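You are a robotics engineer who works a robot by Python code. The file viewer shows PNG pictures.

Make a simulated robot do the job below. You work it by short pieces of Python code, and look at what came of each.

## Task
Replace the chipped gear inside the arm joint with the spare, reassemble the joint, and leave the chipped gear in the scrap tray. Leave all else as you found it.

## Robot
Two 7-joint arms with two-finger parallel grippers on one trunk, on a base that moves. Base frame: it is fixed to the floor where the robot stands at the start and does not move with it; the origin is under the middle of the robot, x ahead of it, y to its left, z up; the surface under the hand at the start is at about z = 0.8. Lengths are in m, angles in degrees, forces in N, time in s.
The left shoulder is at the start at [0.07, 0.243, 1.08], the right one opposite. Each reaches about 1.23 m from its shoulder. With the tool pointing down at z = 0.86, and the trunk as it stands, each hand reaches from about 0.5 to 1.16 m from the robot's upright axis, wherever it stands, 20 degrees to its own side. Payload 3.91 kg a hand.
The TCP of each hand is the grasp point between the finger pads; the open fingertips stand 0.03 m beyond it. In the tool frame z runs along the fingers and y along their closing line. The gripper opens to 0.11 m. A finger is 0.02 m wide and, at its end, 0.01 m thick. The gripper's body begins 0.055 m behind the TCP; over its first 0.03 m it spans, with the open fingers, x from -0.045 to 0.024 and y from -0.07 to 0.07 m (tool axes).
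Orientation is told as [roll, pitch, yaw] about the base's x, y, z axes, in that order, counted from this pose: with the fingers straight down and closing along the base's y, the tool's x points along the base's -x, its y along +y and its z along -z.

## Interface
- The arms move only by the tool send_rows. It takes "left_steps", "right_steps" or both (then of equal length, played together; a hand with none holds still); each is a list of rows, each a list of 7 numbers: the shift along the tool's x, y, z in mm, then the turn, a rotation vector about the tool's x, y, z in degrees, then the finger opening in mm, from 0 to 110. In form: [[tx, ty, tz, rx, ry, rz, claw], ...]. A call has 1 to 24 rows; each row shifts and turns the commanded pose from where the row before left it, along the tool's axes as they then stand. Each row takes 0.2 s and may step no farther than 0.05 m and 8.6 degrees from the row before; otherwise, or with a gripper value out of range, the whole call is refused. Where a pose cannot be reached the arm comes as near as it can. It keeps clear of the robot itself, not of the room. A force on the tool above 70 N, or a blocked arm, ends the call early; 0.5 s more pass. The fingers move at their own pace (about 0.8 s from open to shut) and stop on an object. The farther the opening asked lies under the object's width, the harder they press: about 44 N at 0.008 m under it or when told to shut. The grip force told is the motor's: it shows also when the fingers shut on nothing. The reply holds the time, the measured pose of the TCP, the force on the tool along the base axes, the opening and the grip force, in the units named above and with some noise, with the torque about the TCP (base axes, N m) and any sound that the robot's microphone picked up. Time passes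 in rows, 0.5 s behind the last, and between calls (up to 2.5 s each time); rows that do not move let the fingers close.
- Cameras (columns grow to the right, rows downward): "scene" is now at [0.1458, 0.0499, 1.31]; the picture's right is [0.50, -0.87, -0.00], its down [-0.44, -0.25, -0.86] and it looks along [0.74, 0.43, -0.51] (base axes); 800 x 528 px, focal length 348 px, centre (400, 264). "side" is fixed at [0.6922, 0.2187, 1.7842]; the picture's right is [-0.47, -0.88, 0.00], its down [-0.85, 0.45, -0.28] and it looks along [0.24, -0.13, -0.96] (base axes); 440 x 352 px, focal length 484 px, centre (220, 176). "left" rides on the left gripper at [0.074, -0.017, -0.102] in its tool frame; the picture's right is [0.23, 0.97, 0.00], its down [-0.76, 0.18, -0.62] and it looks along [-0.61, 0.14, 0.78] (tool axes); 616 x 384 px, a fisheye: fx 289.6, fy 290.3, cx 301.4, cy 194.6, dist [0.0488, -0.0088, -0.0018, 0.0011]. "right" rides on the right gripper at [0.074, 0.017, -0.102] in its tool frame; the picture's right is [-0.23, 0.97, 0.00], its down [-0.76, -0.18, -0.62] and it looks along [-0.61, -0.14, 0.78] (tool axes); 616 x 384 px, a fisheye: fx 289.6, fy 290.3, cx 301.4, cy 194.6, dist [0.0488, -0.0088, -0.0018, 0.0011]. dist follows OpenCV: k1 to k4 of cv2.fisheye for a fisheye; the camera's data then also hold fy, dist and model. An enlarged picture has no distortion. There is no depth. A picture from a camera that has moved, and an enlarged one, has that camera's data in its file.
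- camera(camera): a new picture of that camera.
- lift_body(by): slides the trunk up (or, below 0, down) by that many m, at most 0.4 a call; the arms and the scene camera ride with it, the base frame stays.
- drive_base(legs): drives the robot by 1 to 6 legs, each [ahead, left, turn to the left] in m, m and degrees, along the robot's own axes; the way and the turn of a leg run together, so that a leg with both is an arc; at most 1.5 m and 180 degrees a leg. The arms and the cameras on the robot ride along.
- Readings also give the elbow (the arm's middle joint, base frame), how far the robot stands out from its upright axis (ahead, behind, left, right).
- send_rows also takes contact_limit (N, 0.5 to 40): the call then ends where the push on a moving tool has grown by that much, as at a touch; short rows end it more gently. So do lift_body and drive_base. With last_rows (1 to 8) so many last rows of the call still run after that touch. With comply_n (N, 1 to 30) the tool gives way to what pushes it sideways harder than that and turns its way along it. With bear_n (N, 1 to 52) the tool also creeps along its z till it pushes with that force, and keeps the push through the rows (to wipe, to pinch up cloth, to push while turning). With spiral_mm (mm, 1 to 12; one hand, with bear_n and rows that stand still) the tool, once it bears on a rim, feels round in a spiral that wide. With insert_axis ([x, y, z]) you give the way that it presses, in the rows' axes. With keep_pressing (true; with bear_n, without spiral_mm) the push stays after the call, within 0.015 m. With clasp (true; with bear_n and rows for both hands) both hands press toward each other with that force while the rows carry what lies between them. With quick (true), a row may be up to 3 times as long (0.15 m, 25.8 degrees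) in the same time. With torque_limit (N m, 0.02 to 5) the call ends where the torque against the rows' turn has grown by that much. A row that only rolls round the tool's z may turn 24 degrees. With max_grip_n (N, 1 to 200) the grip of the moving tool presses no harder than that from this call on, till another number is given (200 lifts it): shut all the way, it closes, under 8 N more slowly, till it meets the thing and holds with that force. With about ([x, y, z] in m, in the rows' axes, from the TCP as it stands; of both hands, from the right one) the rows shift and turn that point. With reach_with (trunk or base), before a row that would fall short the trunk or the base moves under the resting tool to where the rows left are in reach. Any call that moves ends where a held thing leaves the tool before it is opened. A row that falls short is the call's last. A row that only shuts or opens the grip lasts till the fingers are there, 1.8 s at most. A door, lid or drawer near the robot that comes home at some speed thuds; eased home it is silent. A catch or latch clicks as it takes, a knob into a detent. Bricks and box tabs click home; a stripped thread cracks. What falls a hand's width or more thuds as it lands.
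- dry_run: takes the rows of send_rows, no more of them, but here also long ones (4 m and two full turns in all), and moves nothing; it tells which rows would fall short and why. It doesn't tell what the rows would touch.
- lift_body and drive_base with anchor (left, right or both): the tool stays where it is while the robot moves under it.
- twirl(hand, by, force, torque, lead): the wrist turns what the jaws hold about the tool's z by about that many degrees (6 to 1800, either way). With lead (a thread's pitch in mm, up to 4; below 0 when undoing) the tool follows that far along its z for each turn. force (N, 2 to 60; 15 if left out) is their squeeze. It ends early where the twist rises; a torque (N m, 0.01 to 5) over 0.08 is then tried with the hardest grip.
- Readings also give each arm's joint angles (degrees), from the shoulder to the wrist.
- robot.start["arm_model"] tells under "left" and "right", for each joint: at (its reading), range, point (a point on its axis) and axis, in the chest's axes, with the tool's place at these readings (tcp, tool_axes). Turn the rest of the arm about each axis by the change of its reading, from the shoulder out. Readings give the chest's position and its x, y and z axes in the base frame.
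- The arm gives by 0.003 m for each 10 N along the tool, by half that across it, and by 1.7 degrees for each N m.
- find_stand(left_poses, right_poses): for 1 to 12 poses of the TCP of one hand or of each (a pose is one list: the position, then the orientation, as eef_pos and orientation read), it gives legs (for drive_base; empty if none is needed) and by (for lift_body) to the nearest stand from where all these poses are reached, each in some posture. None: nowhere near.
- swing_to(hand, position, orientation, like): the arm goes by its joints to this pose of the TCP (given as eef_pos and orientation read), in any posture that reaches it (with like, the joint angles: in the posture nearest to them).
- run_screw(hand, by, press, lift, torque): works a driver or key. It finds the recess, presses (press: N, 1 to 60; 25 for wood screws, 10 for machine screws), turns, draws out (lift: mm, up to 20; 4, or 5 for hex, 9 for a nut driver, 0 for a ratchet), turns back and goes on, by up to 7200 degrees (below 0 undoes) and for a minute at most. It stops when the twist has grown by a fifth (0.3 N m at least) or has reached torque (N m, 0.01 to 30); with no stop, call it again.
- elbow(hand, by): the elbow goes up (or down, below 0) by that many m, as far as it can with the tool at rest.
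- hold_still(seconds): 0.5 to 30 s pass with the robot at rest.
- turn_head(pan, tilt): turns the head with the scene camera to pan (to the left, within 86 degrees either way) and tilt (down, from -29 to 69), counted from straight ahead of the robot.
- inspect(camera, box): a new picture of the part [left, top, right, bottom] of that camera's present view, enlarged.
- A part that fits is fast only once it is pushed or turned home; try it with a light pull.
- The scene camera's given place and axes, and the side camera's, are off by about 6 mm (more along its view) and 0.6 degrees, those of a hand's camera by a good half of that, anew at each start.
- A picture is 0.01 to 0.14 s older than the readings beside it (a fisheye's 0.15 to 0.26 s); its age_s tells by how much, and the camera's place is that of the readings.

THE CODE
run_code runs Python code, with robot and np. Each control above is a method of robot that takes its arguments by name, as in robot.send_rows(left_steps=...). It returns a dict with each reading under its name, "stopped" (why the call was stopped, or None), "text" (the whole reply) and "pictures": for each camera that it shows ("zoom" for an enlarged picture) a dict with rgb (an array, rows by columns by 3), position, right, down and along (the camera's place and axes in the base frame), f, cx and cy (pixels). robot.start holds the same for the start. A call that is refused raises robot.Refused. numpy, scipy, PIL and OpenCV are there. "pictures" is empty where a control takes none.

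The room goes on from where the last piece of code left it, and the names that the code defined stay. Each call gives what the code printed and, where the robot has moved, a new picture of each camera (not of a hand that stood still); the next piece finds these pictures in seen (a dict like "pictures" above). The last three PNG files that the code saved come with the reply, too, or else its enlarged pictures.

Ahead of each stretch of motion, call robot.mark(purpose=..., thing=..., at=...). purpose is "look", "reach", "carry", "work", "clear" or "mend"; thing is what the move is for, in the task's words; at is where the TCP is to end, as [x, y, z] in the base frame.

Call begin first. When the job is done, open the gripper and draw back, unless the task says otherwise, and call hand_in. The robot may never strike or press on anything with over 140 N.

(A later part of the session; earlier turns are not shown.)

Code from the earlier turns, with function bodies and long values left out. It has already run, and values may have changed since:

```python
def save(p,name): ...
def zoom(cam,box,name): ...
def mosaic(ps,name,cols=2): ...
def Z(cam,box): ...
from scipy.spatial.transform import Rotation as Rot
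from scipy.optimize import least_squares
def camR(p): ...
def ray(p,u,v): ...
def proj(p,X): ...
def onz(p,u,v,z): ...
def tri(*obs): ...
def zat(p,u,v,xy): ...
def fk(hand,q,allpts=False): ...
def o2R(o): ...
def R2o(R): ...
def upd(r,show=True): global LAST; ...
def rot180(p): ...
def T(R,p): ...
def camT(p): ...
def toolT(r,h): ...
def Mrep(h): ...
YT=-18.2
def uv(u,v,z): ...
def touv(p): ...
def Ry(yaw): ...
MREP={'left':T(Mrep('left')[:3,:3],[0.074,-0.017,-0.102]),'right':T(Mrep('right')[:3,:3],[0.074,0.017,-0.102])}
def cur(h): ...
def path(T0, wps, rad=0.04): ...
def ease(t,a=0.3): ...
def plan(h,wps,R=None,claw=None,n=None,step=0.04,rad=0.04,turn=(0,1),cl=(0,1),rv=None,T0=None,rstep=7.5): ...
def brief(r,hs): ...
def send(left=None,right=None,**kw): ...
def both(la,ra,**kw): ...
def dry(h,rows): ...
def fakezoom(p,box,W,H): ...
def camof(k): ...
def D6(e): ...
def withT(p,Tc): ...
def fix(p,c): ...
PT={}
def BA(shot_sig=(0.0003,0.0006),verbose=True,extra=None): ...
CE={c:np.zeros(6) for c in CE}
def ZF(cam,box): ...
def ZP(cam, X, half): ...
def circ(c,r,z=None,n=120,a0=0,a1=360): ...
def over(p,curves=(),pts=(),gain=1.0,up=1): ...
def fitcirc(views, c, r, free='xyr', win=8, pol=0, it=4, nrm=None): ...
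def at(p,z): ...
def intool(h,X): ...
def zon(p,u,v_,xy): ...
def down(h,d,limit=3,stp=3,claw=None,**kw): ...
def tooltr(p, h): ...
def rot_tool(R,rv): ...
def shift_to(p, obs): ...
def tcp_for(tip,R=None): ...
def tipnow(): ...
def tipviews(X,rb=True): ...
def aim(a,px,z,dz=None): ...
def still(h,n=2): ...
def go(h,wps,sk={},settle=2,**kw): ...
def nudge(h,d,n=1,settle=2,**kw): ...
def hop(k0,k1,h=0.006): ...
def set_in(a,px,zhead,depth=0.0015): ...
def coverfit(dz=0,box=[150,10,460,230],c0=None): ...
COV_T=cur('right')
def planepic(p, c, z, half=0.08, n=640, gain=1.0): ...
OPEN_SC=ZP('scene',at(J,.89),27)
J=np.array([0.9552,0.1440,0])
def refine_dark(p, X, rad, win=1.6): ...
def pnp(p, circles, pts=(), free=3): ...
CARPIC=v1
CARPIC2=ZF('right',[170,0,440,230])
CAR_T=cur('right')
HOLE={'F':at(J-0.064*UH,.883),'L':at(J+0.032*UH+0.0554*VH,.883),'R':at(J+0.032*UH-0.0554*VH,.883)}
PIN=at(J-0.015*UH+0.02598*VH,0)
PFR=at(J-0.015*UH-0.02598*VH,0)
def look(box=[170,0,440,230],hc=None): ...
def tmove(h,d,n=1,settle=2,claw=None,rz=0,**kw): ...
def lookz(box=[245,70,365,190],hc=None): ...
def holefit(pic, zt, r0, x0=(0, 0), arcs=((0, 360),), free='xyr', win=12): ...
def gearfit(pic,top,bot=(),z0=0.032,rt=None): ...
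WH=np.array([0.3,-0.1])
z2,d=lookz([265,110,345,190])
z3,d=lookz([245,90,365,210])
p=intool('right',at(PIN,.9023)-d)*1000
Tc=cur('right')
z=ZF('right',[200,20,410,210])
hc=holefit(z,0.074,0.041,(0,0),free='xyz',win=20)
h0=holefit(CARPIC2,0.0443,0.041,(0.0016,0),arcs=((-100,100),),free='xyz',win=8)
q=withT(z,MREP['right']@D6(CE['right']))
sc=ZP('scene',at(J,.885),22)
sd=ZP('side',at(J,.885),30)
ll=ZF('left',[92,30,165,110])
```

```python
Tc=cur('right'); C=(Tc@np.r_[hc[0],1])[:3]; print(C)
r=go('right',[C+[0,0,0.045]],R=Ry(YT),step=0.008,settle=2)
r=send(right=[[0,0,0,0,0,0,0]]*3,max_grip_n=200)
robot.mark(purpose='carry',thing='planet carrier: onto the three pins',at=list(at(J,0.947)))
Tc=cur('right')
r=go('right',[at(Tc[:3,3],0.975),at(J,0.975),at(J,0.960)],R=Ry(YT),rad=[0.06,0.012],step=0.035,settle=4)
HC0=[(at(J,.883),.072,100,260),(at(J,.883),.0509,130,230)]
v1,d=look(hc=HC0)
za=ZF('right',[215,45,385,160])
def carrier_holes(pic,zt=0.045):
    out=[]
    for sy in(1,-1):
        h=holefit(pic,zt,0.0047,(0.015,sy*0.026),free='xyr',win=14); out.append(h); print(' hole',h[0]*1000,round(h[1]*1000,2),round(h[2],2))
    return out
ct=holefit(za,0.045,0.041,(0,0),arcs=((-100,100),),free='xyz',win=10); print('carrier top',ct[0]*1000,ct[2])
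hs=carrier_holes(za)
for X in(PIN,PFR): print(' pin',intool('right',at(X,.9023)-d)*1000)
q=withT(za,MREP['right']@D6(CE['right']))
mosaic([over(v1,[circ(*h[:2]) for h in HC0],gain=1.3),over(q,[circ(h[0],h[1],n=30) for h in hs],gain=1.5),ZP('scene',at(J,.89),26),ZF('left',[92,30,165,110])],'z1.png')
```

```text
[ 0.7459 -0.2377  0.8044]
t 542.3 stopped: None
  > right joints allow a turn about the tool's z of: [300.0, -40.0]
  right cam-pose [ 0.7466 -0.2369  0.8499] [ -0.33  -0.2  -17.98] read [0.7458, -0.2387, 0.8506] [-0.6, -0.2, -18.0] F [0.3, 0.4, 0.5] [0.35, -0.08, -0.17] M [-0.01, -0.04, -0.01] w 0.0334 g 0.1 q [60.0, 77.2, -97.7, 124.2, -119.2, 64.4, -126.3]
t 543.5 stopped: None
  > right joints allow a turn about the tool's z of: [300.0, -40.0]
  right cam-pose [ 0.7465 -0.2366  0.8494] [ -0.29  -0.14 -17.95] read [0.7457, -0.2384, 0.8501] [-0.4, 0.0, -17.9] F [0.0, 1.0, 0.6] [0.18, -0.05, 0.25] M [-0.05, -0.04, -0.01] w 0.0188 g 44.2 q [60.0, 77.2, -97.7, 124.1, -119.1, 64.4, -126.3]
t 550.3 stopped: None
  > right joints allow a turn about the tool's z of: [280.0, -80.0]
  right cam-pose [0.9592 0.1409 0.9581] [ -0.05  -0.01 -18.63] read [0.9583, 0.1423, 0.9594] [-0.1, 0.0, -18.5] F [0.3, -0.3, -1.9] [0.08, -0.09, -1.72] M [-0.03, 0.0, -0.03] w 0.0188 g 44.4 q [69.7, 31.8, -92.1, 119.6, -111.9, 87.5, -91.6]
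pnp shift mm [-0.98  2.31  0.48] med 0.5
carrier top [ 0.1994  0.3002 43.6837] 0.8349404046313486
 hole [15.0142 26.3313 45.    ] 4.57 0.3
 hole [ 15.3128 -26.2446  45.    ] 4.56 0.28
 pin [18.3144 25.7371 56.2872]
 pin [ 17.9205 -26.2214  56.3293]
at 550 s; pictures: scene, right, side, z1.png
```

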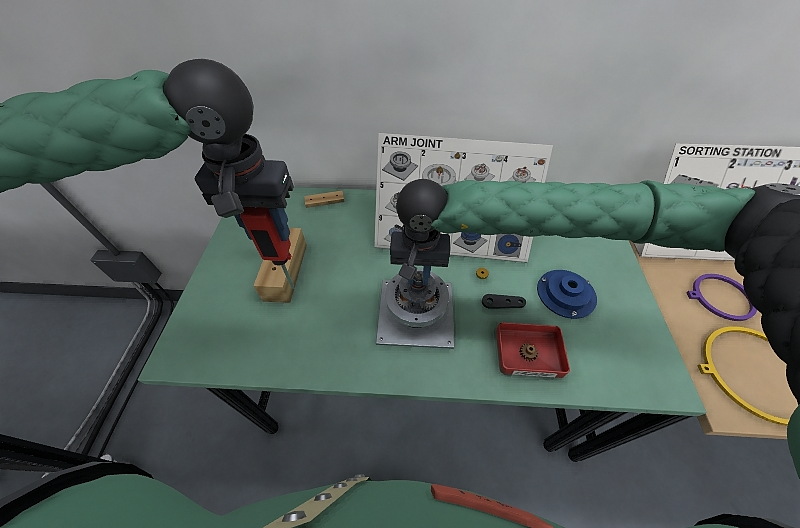

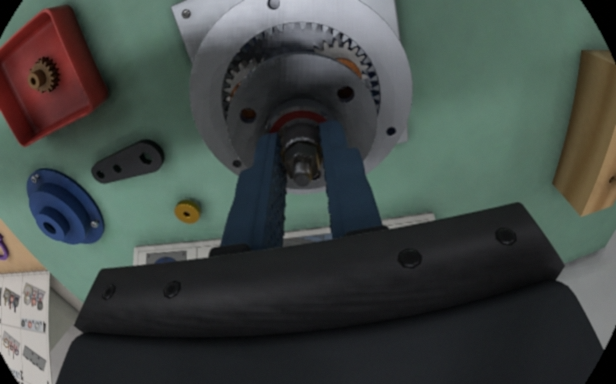

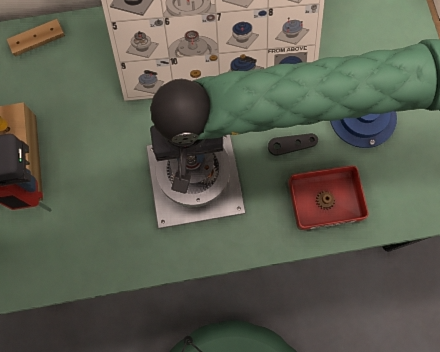

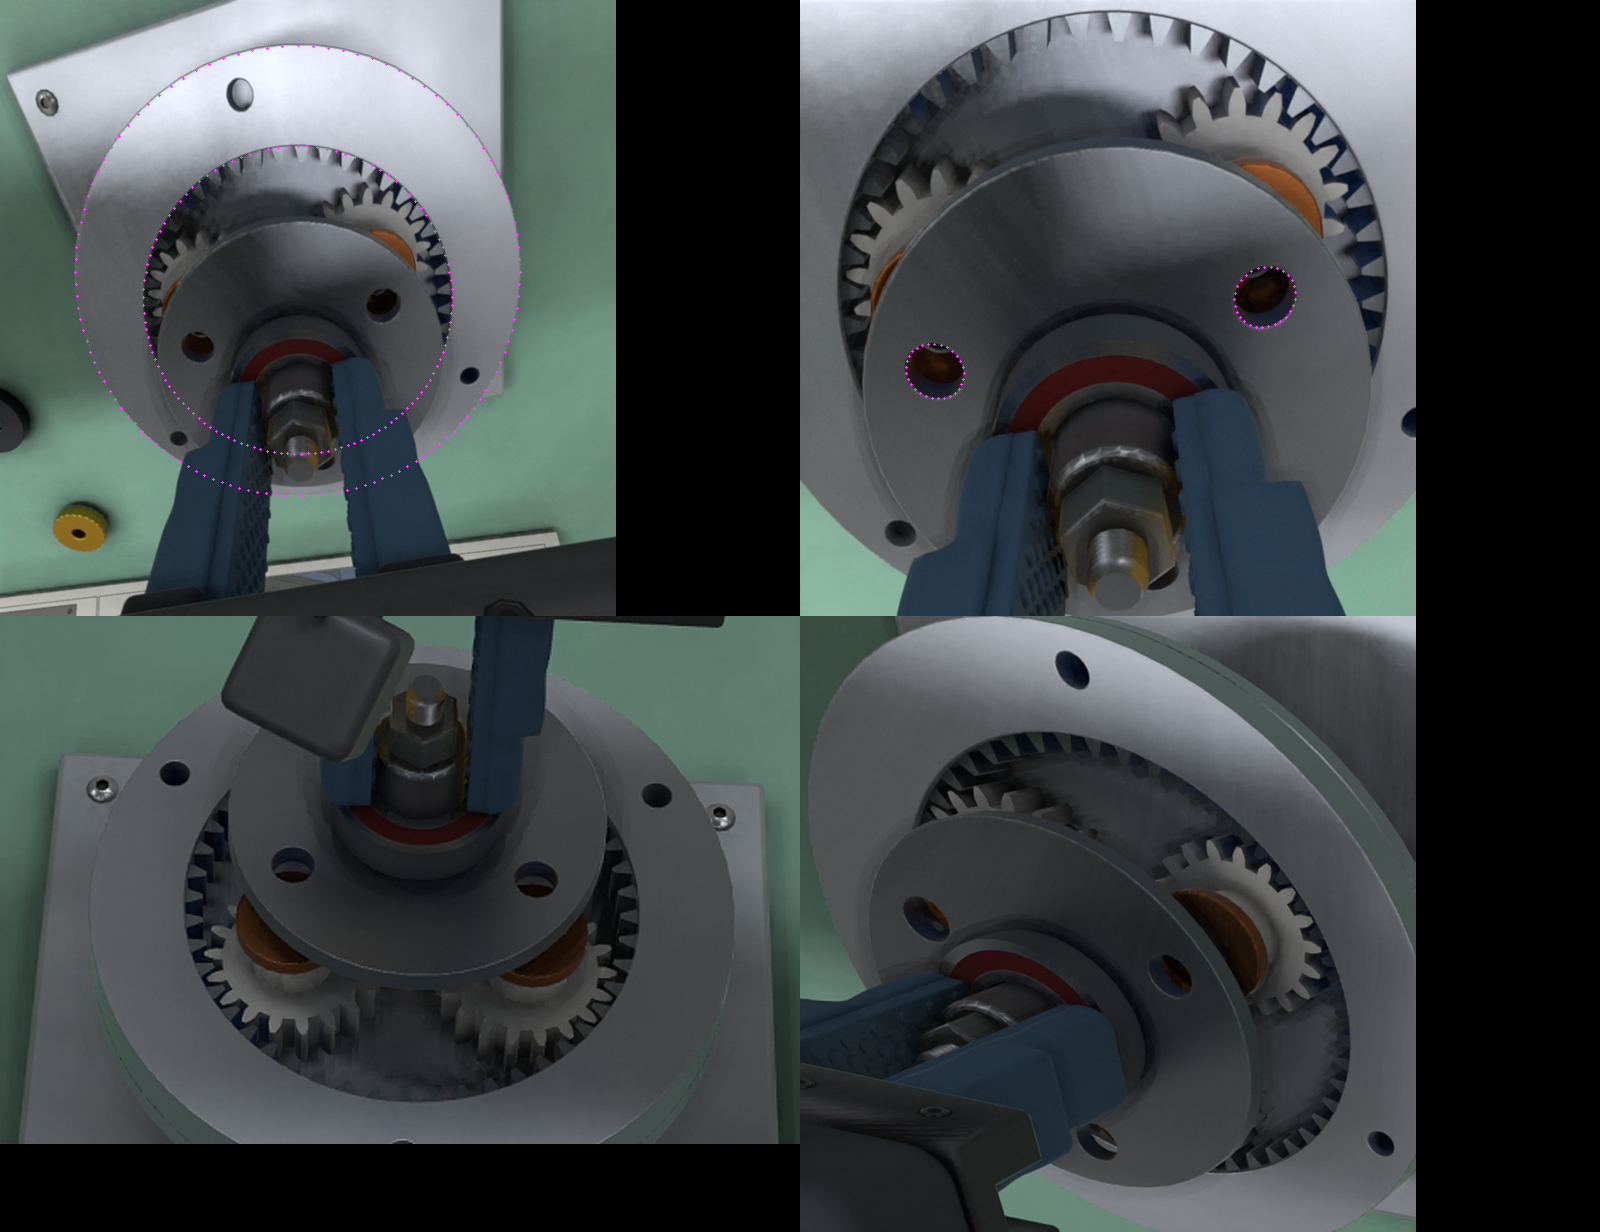

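```python
hs=carrier_holes(za,0.0434); HM=(hs[0][0]+hs[1][0])/2*1000; HA=np.degrees((hs[0][0][0]-hs[1][0][0])/0.052)
def carr_err():
    v1,d=look(hc=HC0); P=[intool('right',at(X,.9023)-d)*1000 for X in(PIN,PFR)]
    th=-(np.degrees((P[0][0]-P[1][0])/52)-HA); m=(P[0]+P[1])/2
    e=np.array([m[0]-HM[0],m[1]-HM[1]-np.radians(th)*HM[0],m[2]]); print('err',e,'turn',th); return e,th,v1
e,th,_=carr_err()
r=tmove('right',[e[0],e[1],5.0],n=2,settle=3,rz=th)
e,th,v1=carr_err()
mosaic([over(ZF('right',[215,45,385,160]),gain=1.6),ZF('left',[92,30,165,110])],'z1.png')
```

```text
hole [15.6077 26.2011 43.4   ] 4.52 0.32
 hole [ 15.8994 -25.7853  43.4   ] 4.51 0.28
pnp shift mm [-0.99  2.32  0.39] med 0.45
err [ 2.357  -0.2485 56.2165] turn -0.7554544556732518
t 551.4 stopped: None
  > right joints allow a turn about the tool's z of: [280.0, -80.0]
  right cam-pose [0.9551 0.1421 0.9537] [ -0.15   0.15 -17.78] read [0.9543, 0.1427, 0.9552] [-0.2, 0.1, -17.7] F [-0.5, -0.8, -1.9] [-0.03, 0.07, -1.65] M [0.01, 0.04, 0.02] w 0.0188 g 44.0 q [69.4, 31.9, -92.4, 119.7, -112.2, 87.3, -92.1]
pnp shift mm [-0.08  1.49 -0.63] med 0.43
err [-0.8736  0.4804 50.7602] turn 0.10290709312439794
at 551 s; pictures: scene, right, side, z1.png
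```

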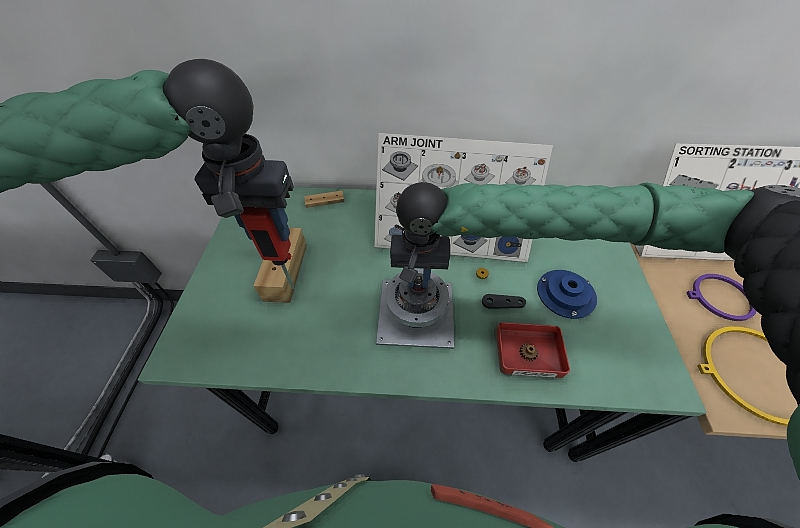

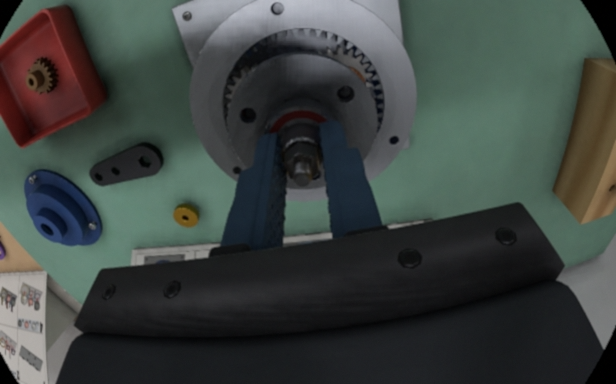

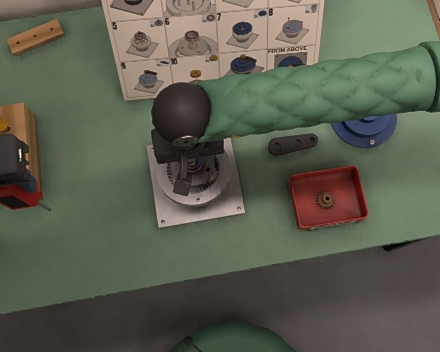

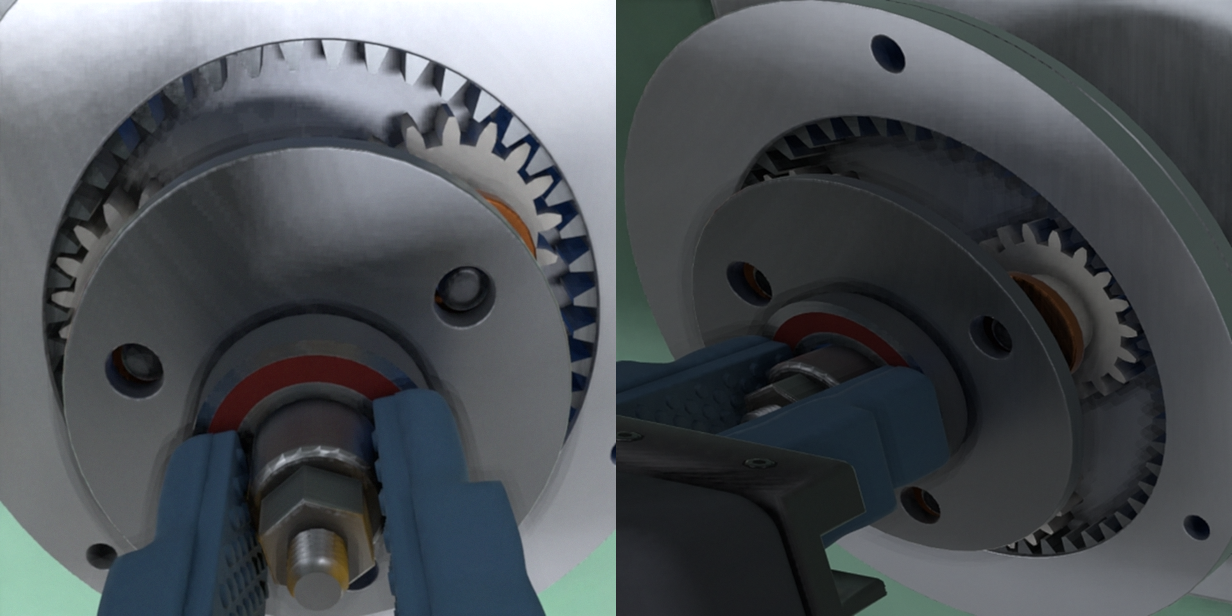

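```python
r=send(right=[[-0.55,0.4,0.3,0,0,0,0]]+[[0,0,0.9,0,0,0,0]]*10,contact_limit=7)
e,th,v1=carr_err()
mosaic([over(ZF('right',[215,45,385,160]),gain=1.6),ZF('left',[92,30,165,110])],'z1.png')
```

```text
t 554.4 stopped: stopped in row 11 (right hand): the force on the tool changed by as much as was asked; the commanded pose now lies on the row's line, as far along as the tool got
  > right joints allow a turn about the tool's z of: [280.0, -80.0]
  > stopped in row 11 (right hand): the force on the tool changed by as much as was asked; the commanded pose now lies on the row's line, as far along as the tool got
  right cam-pose [0.9568 0.1427 0.9481] [ -0.05   0.16 -17.81] read [0.9551, 0.1429, 0.9485] [-0.1, 0.1, -17.7] F [-0.3, 0.1, -2.2]  M [0.02, -0.02, -0.01] w 0.0188 g 43.7 q [69.1, 31.8, -92.7, 119.3, -112.6, 86.9, -92.3]
pnp shift mm [-0.9   0.78 -0.67] med 0.49
err [-0.0069  0.2137 45.1832] turn 0.06405611057008564
at 554 s; pictures: scene, right, side, z1.png
```

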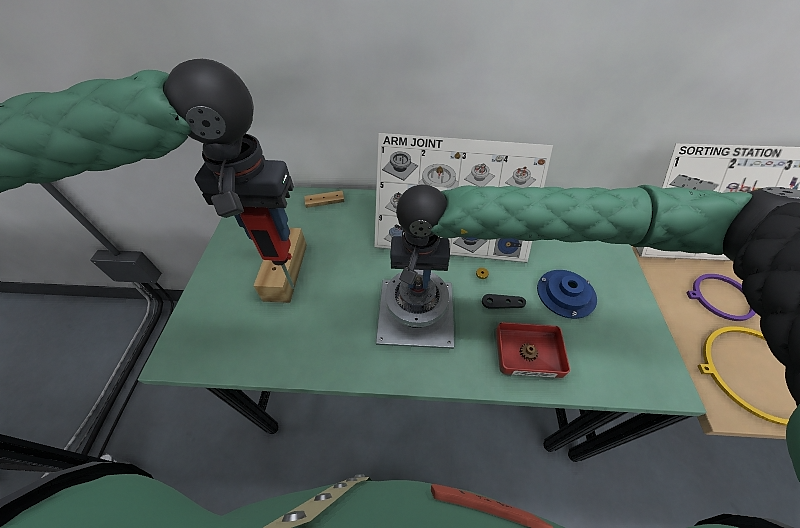

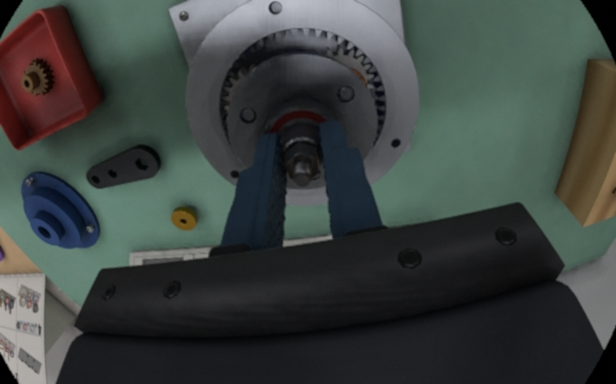

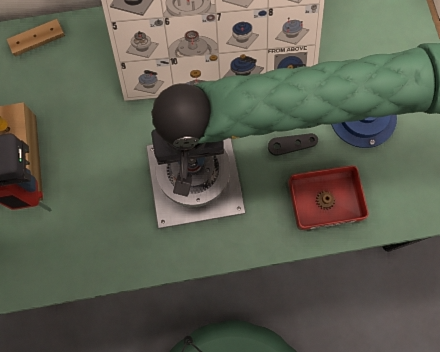

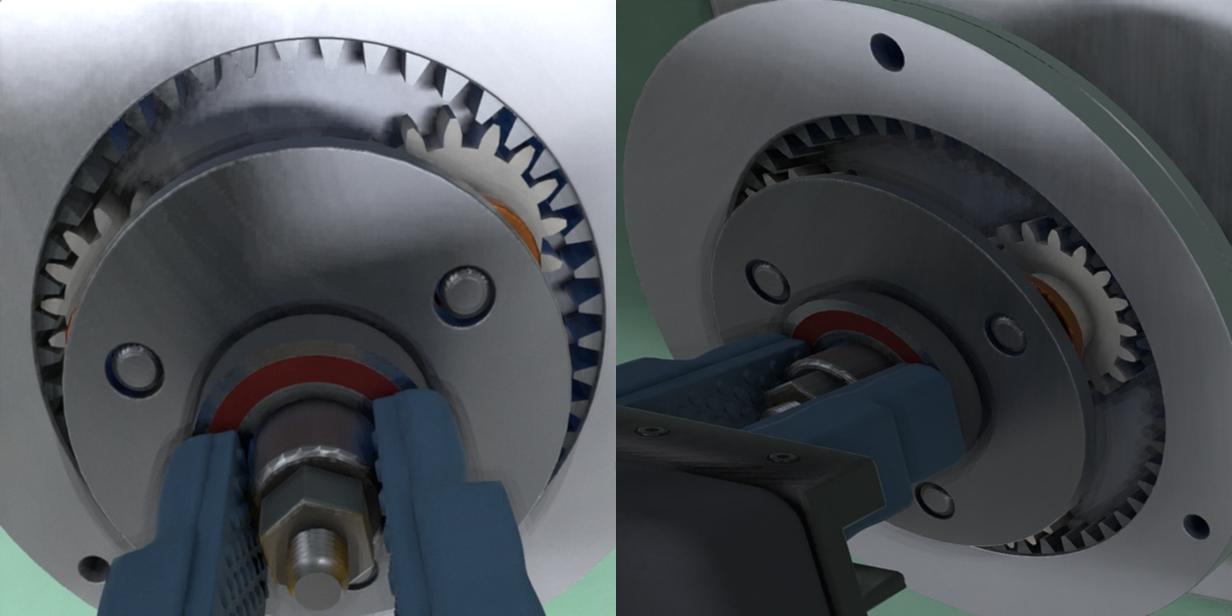

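```python
robot.mark(purpose='work',thing='planet carrier: press it home',at=list(at(J,0.947)))
r=send(right=still('right',6),bear_n=9)
e,th,v1=carr_err(); za=ZF('right',[215,45,385,160])
robot.mark(purpose='clear',thing='planet carrier',at=list(at(J,1.0)))
r=send(right=[[0,0,0,0,0,0,40]])
robot.mark(purpose='reach',thing='cover of the arm joint',at=list(at(COV_T[:3,3],0.858)))
Tc=cur('right')
r=go('right',[at(Tc[:3,3],1.005),at(COV_T[:3,3],1.005),at(COV_T[:3,3],0.895)],R=Ry(YT),claw=70,cl=(0.3,0.7),rad=[0.02,0.07],step=0.035,settle=3)
z=ZF('right',[170,0,440,210])
hc=holefit(z,0.089,0.072,(0,0),free='xyz',win=20); print('cover flange now',hc[0]*1000,hc[2])
q=withT(z,MREP['right']@D6(CE['right']))
sc=ZP('scene',at(J,.89),27); sd=ZP('side',at(J,.89),36); ll=ZF('left',[75,10,195,125])
mosaic([over(q,[circ(hc[0],.072)],gain=1.3),sc,ll,OPEN_SC],'z1.png')
```

```text
t 555.7 stopped: None
  > right joints allow a turn about the tool's z of: [280.0, -80.0]
  right cam-pose [0.9566 0.1429 0.948 ] [ -0.2   -0.16 -17.77] read [0.955, 0.1431, 0.9483] [-0.3, 0.0, -17.7] F [-1.8, 1.4, 6.1] [-1.65, 0.88, 7.08] M [-0.11, -0.05, -0.08] w 0.0188 g 44.1 q [69.1, 31.7, -92.7, 119.2, -112.8, 87.0, -92.3]
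pnp shift mm [-1.    0.7  -0.59] med 0.5
err [-0.0912  0.2732 45.0279] turn 0.10606324153815644
t 557.5 stopped: None
  > right joints allow a turn about the tool's z of: [280.0, -80.0]
  right cam-pose [0.9563 0.1438 0.9498] [ -0.16   0.26 -17.78] read [0.9566, 0.1442, 0.9479] [-0.3, 0.3, -17.8] F [-0.1, 0.7, 0.2] [-0.41, 0.11, -0.27] M [-0.03, 0.0, 0.01] w 0.0398 g 0.1 q [69.1, 31.7, -92.6, 119.2, -112.4, 87.1, -92.3]
t 563.7 stopped: None
  > right joints allow a turn about the tool's z of: [310.0, -40.0]
  right cam-pose [ 0.9138 -0.242   0.8907] [  0.08   0.06 -18.08] read [0.9132, -0.2424, 0.8919] [0.1, 0.1, -17.9] F [0.7, -0.4, 0.1] [-0.01, -0.1, -0.38] M [-0.01, 0.02, -0.01] w 0.07 g 0.0 q [65.9, 64.2, -91.1, 110.8, -108.7, 72.4, -131.0]
cover flange now [ 2.7768 -0.0003 84.9925] 0.2685949413516513
at 564 s; pictures: scene, right, side, z1.png
```

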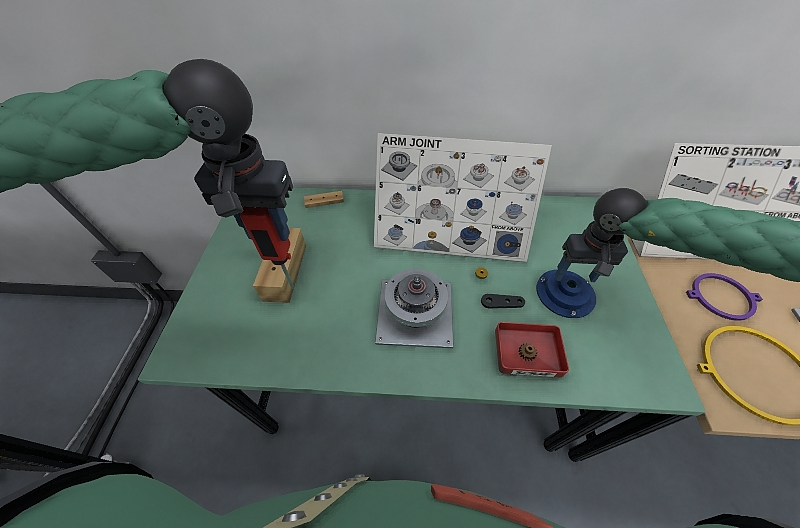

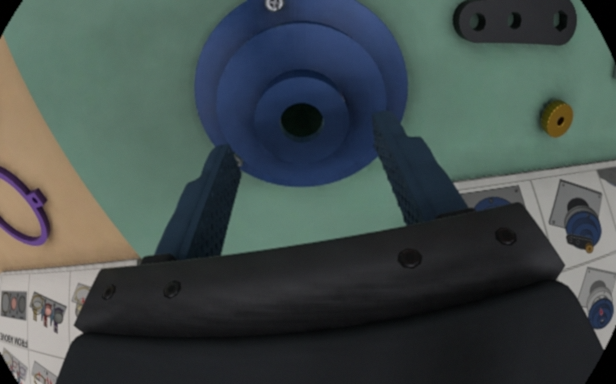

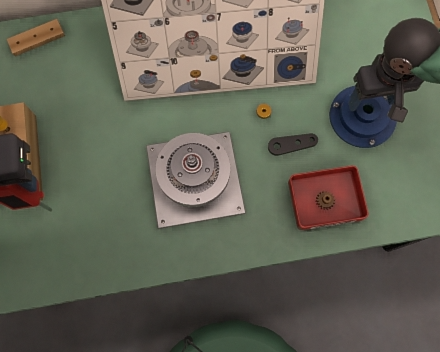

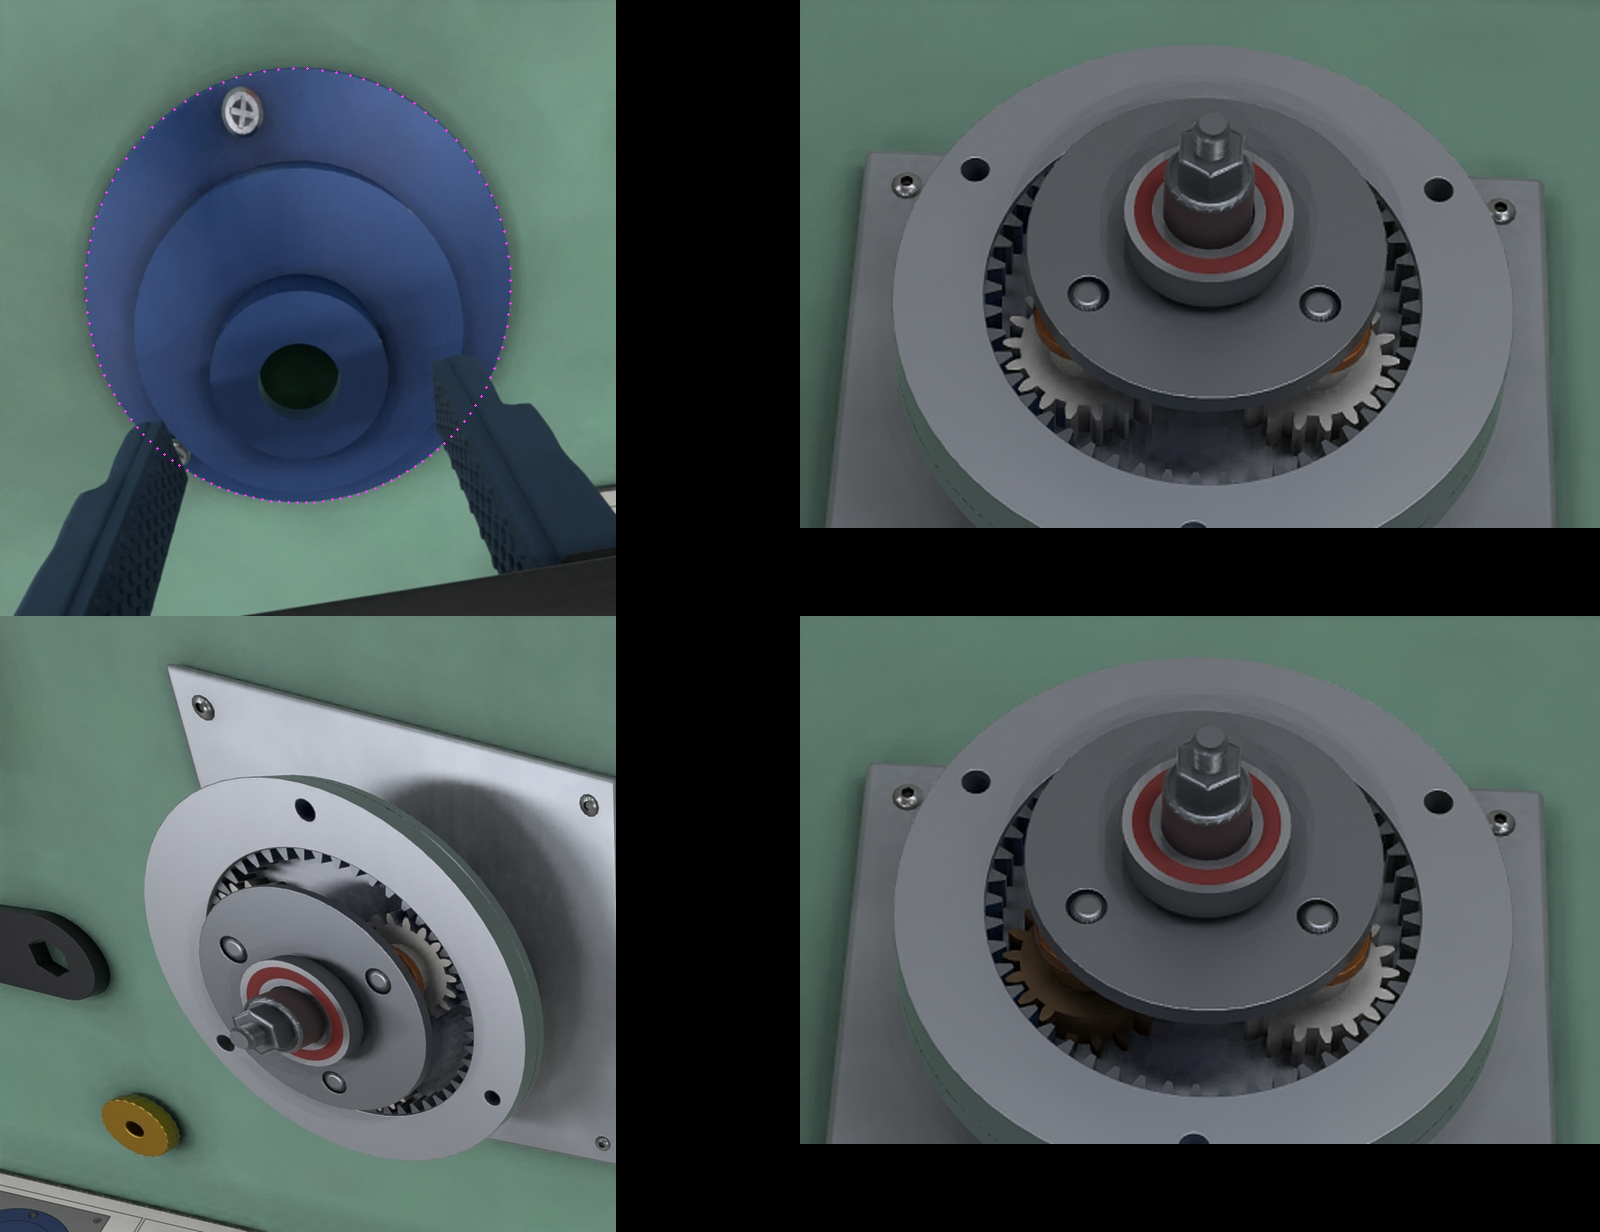

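```python
Tc=cur('right'); C=(Tc@np.r_[hc[0],1])[:3]; print(C)
r=go('right',[C+[0,0,0.0527]],R=Ry(YT),step=0.009,settle=2)
r=send(right=[[0,0,0,0,0,0,0]]*3)
z0=ZF('right',[150,0,460,230])
robot.mark(purpose='carry',thing='cover with its screws: onto the housing',at=list(at(J,0.942)))
Tc=cur('right')
r=go('right',[at(Tc[:3,3],0.88),at(Tc[:3,3],1.035),at(J,1.035),at(J,1.020)],R=Ry(YT),rad=[0.01,0.08,0.012],step=0.03,settle=4)
z=ZF('right',[150,0,460,230])
hc=holefit(z,0.0527,0.072,(0,0),arcs=((-110,110),),free='xyz',win=14); print('cover flange in hand',hc[0]*1000,hc[2])
q=withT(z,MREP['right']@D6(CE['right']))
mosaic([over(q,[circ(hc[0],.072)],gain=1.3),ZP('scene',at(J,.93),45),ZF('left',[50,5,200,140]),z0],'z1.png')
```

```text
[ 0.9111 -0.241   0.8057]
t 565.4 stopped: None
  > right joints allow a turn about the tool's z of: [310.0, -40.0]
  right cam-pose [ 0.912  -0.2397  0.8592] [  0.22  -0.43 -18.5 ] read [0.9109, -0.2392, 0.8584] [0.2, -0.2, -18.5] F [0.5, -0.9, 0.8] [-0.15, 0.05, -0.08] M [0.02, 0.01, -0.01] w 0.07 g 0.1 q [64.6, 63.2, -93.0, 109.4, -110.8, 69.4, -129.9]
t 566.6 stopped: None
  > right joints allow a turn about the tool's z of: [310.0, -40.0]
  right cam-pose [ 0.9116 -0.2395  0.8566] [  0.16  -0.16 -18.53] read [0.9105, -0.2393, 0.8579] [0.2, -0.1, -18.5] F [-0.7, 0.3, 0.0] [-0.11, -0.13, 0.18] M [-0.15, -0.05, -0.09] w 0.0517 g 44.0 q [64.6, 63.2, -93.0, 109.3, -110.7, 69.5, -129.9]
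t 573.9 stopped: None
  > right joints allow a turn about the tool's z of: [270.0, -80.0]
  right cam-pose [0.9525 0.1419 1.0202] [ -0.09  -0.15 -18.13] read [0.9542, 0.1434, 1.0206] [-0.1, 0.0, -18.0] F [0.0, -0.2, -2.8] [0.23, -0.03, -3.09] M [0.0, -0.01, -0.03] w 0.0517 g 44.2 q [73.1, 32.3, -89.2, 122.7, -107.1, 90.7, -90.4]
cover flange in hand [ 0.3129 -0.1356 52.2384] 0.25008970302744055
at 574 s; pictures: scene, right, side, z1.png
```

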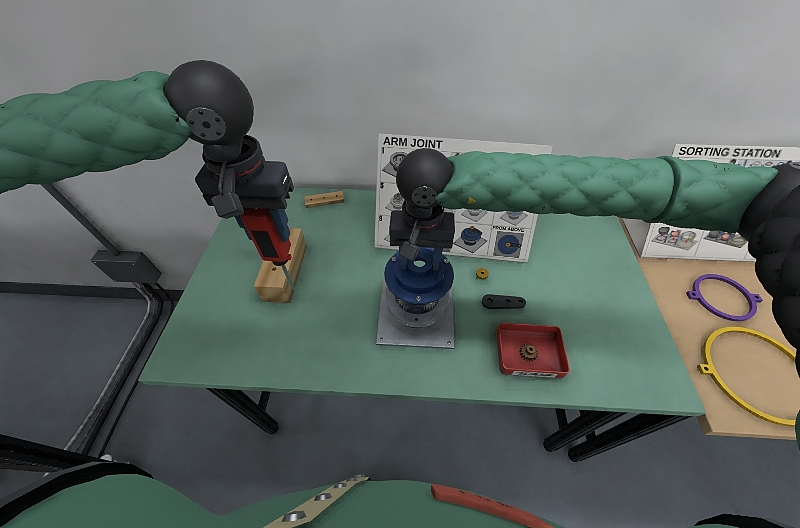

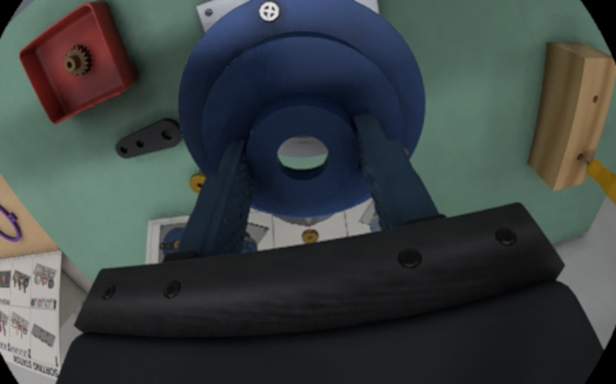

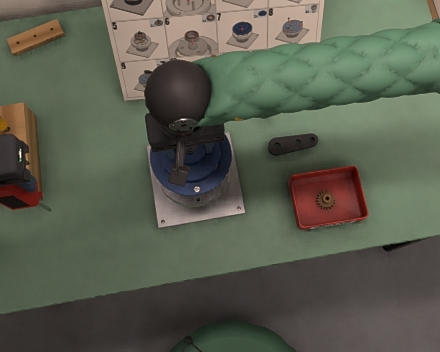

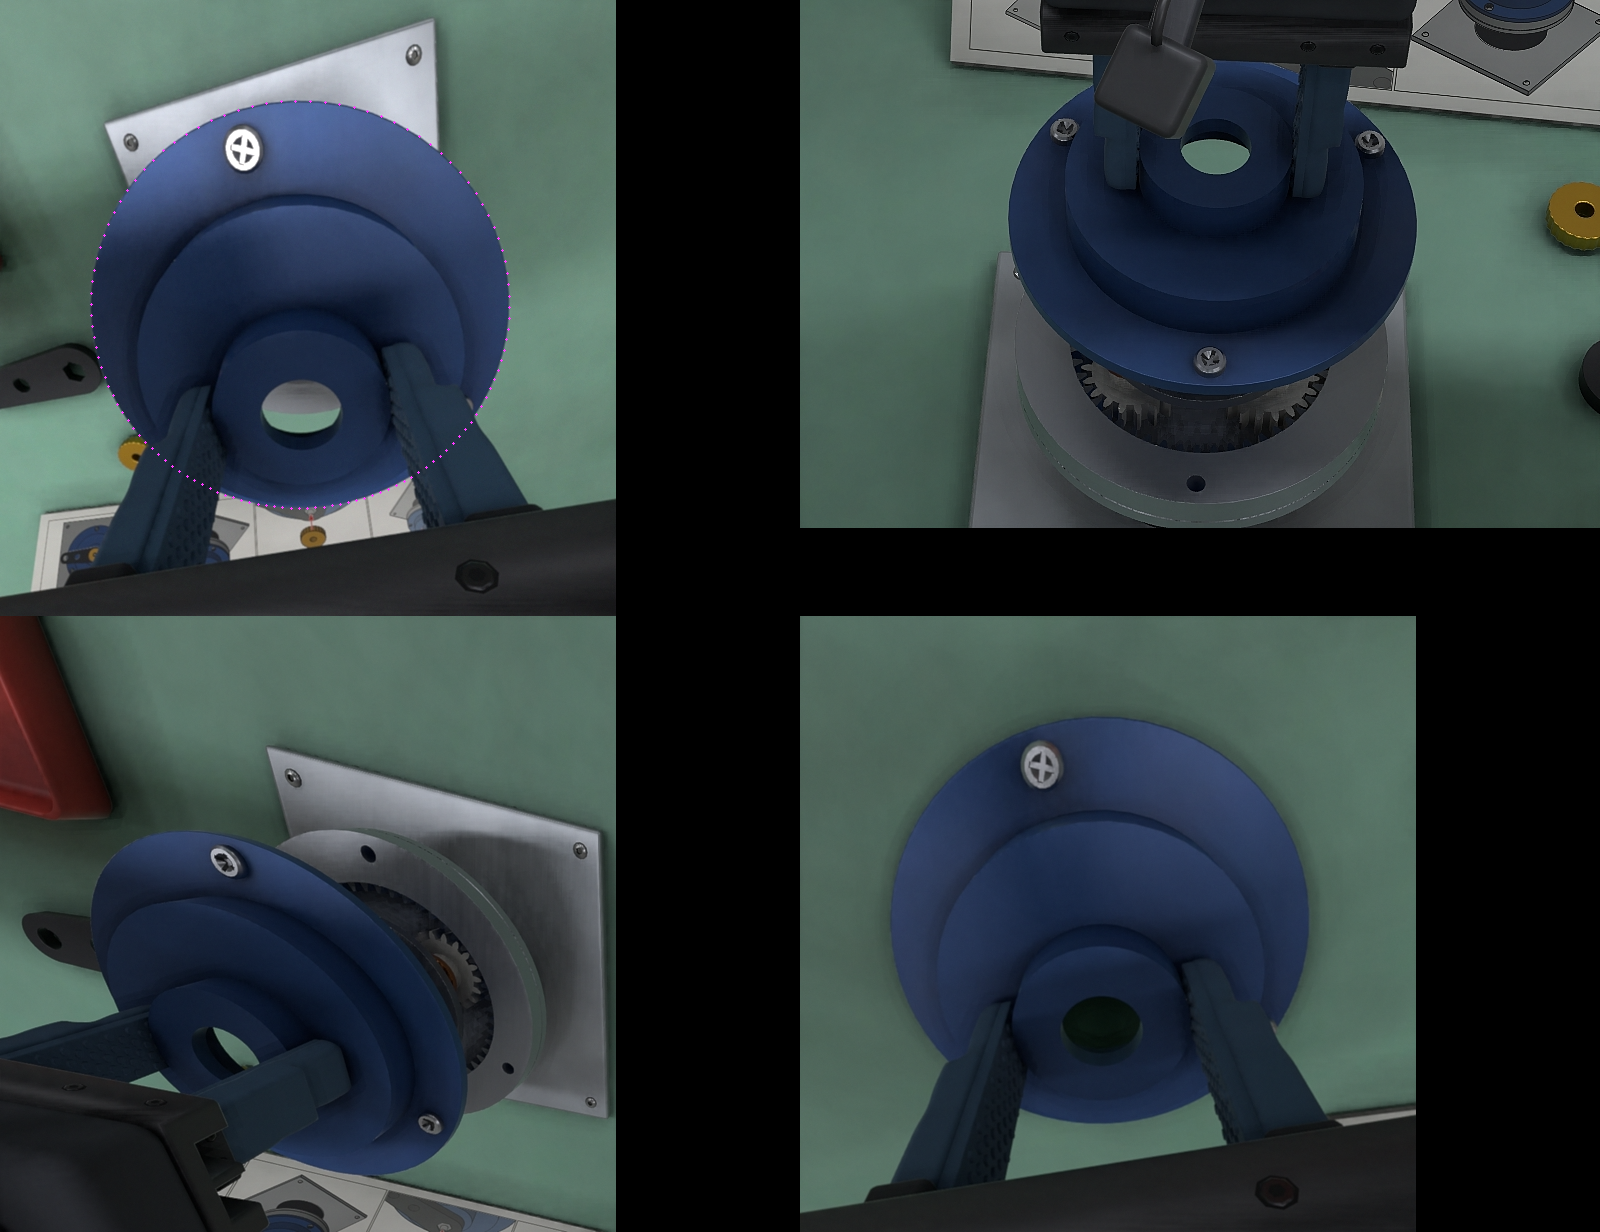

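```python
def pnp_pts(p,obs,yaw=True,dz_sig=0.001):
    R=camR(p); c0=np.array(p['position'])
    def mk(x): return withT(p,T(Rot.from_rotvec([0,0,x[3]]).as_matrix()@R,c0+x[:3]))
    def res(x): return np.r_[np.concatenate([proj(mk(x),X)-px for X,px in obs]),x[2]/dz_sig,x[3]/(0.003 if yaw else 1e-5)]
    s=least_squares(res,np.zeros(4),x_scale=.001); print('pnp_pts',(s.x[:3]*1000).round(2),np.degrees(s.x[3]).round(2),np.abs(s.fun).max().round(1))
    return mk(s.x)
def truetool(p,h='right'): return camT(p)@np.linalg.inv(MREP[h]@D6(CE[h]))
# bolts as seen in a picture that was fixed on the housing
vv,_=pnp(CARPIC,HC0); BF=onz(vv,63,130,.808); BL=onz(vv,457,5,.8075); print(BF-PT['fr'],BL-PT['fl'], onz(vv,246,126,.883)-HOLE['F'])
zz=pnp_pts(z,[(PT['fr'],(131,143)),(PT['fl'],(414,55))]); Tt=truetool(zz)
COVC=hc[0].copy(); sF=onz(q,243,150,0.0489); print('screw F in tool',sF*1000, np.linalg.norm((sF-COVC)[:2]))
cw=(Tt@np.r_[COVC,1])[:3]; fw=(Tt@np.r_[sF,1])[:3]; dd=touv(fw-cw); print('centre err uv',touv(at(J,cw[2])-cw)*1000,'heading err',np.degrees(np.arctan2(-dd[1],-dd[0])))
sc=ZP('scene',at(J,.93),45); ll=ZF('left',[50,5,200,140])
ll1=pnp_pts(ll,[(PT['fr'],(292,161)),(PT['fl'],(580,234)),(PT['bl'],(591,486)),(HOLE['F'],(368,237)),(HOLE['L'],(508,453))])
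sc1,_=shift_to(sc,[(HOLE['F'],(396,483))])
zs_=cw[2]+0.0033
P3={k:onz(sc1,*px,zs_) for k,px in dict(F=(410,358),L=(264,128),R=(571,141)).items()}
for k in P3: print(k,'scene',touv(P3[k]-at(HOLE[k],zs_))*1000)
for k,px in dict(F=(226,247),L=(429,509)).items(): print(k,'left',touv(onz(ll1,*px,zs_)-at(HOLE[k],zs_))*1000)
```

```text
pnp shift mm [-0.02  0.07 -0.01] med 0.46
[-0.0007  0.0005  0.    ] [-0.0002  0.      0.0002] [-0.0002 -0.      0.    ]
pnp_pts [ 1.18  2.71 -0.31] -0.01 0.3
screw F in tool [63.9633 -1.082  48.9   ] 0.06365743458356883
centre err uv [1.7649 0.1225 0.    ] heading err 0.9059000688930182
pnp_pts [ 1.32  0.06 -0.71] -0.07 0.8
F scene [-1.1962 -1.9538  0.    ]
L scene [-2.475  -1.6088  0.    ]
R scene [-1.9612 -1.5753  0.    ]
F left [-0.8173 -1.596   0.    ]
L left [-1.3656 -1.1775  0.    ]
at 574 s; pictures: 842_zoom.png, 843_zoom.png
```

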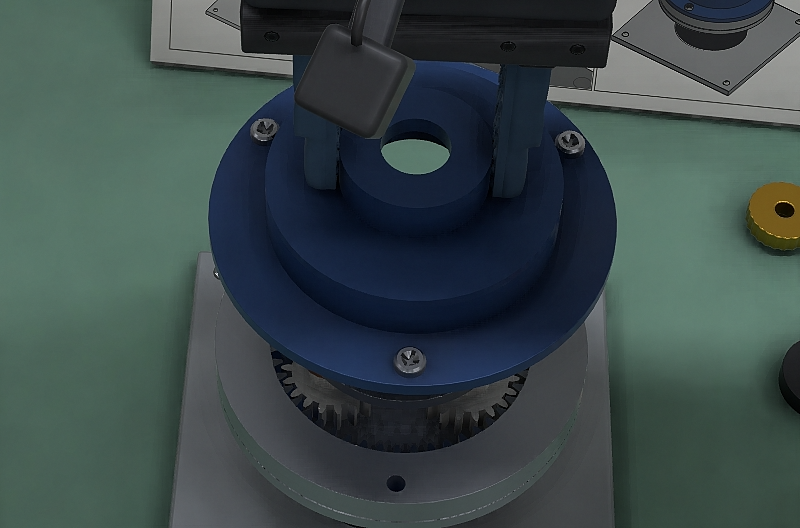

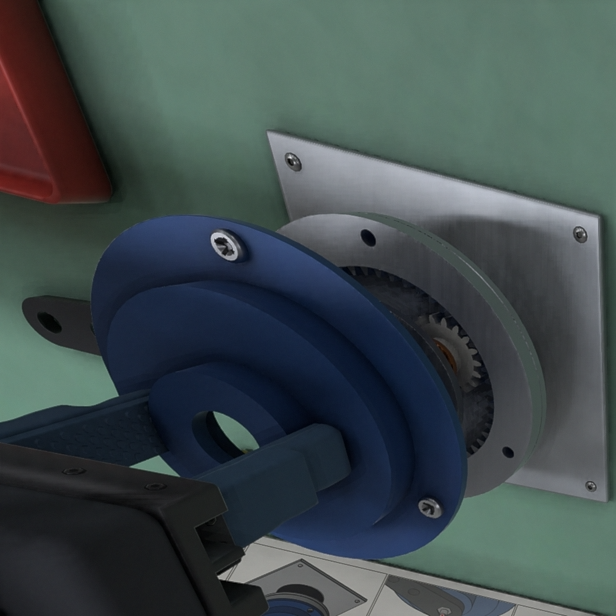

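```python
Tc=cur('right'); tgt=Tc[:3,3]+uv(0.0016,0.0013,-0.0595)
Rn=Rot.from_rotvec([0,0,np.radians(-0.3)]).as_matrix()@Tc[:3,:3]
r=go('right',[at(tgt,1.0),tgt],R=Rn,step=0.012,rad=0.01,settle=3)
z=ZF('right',[150,0,460,230]); sc=ZP('scene',at(J,.90),32); ll=ZF('left',[65,5,195,130]); zc=ZF('right',[255,105,350,195])
mosaic([over(z,gain=1.3),over(sc,gain=1.3),over(ll,gain=1.3),over(zc,gain=2.2)],'z1.png')
```

```text
t 576.2 stopped: None
  > right joints allow a turn about the tool's z of: [280.0, -80.0]
  right cam-pose [0.9557 0.1414 0.9615] [ -0.01  -0.12 -18.09] read [0.9547, 0.1425, 0.9611] [-0.1, 0.0, -18.0] F [0.1, 0.5, -3.3] [0.06, 0.03, -3.13] M [0.02, 0.02, 0.0] w 0.0517 g 43.6 q [69.7, 32.1, -92.0, 120.2, -112.0, 87.6, -91.7]
at 576 s; pictures: scene, right, side, z1.png
```

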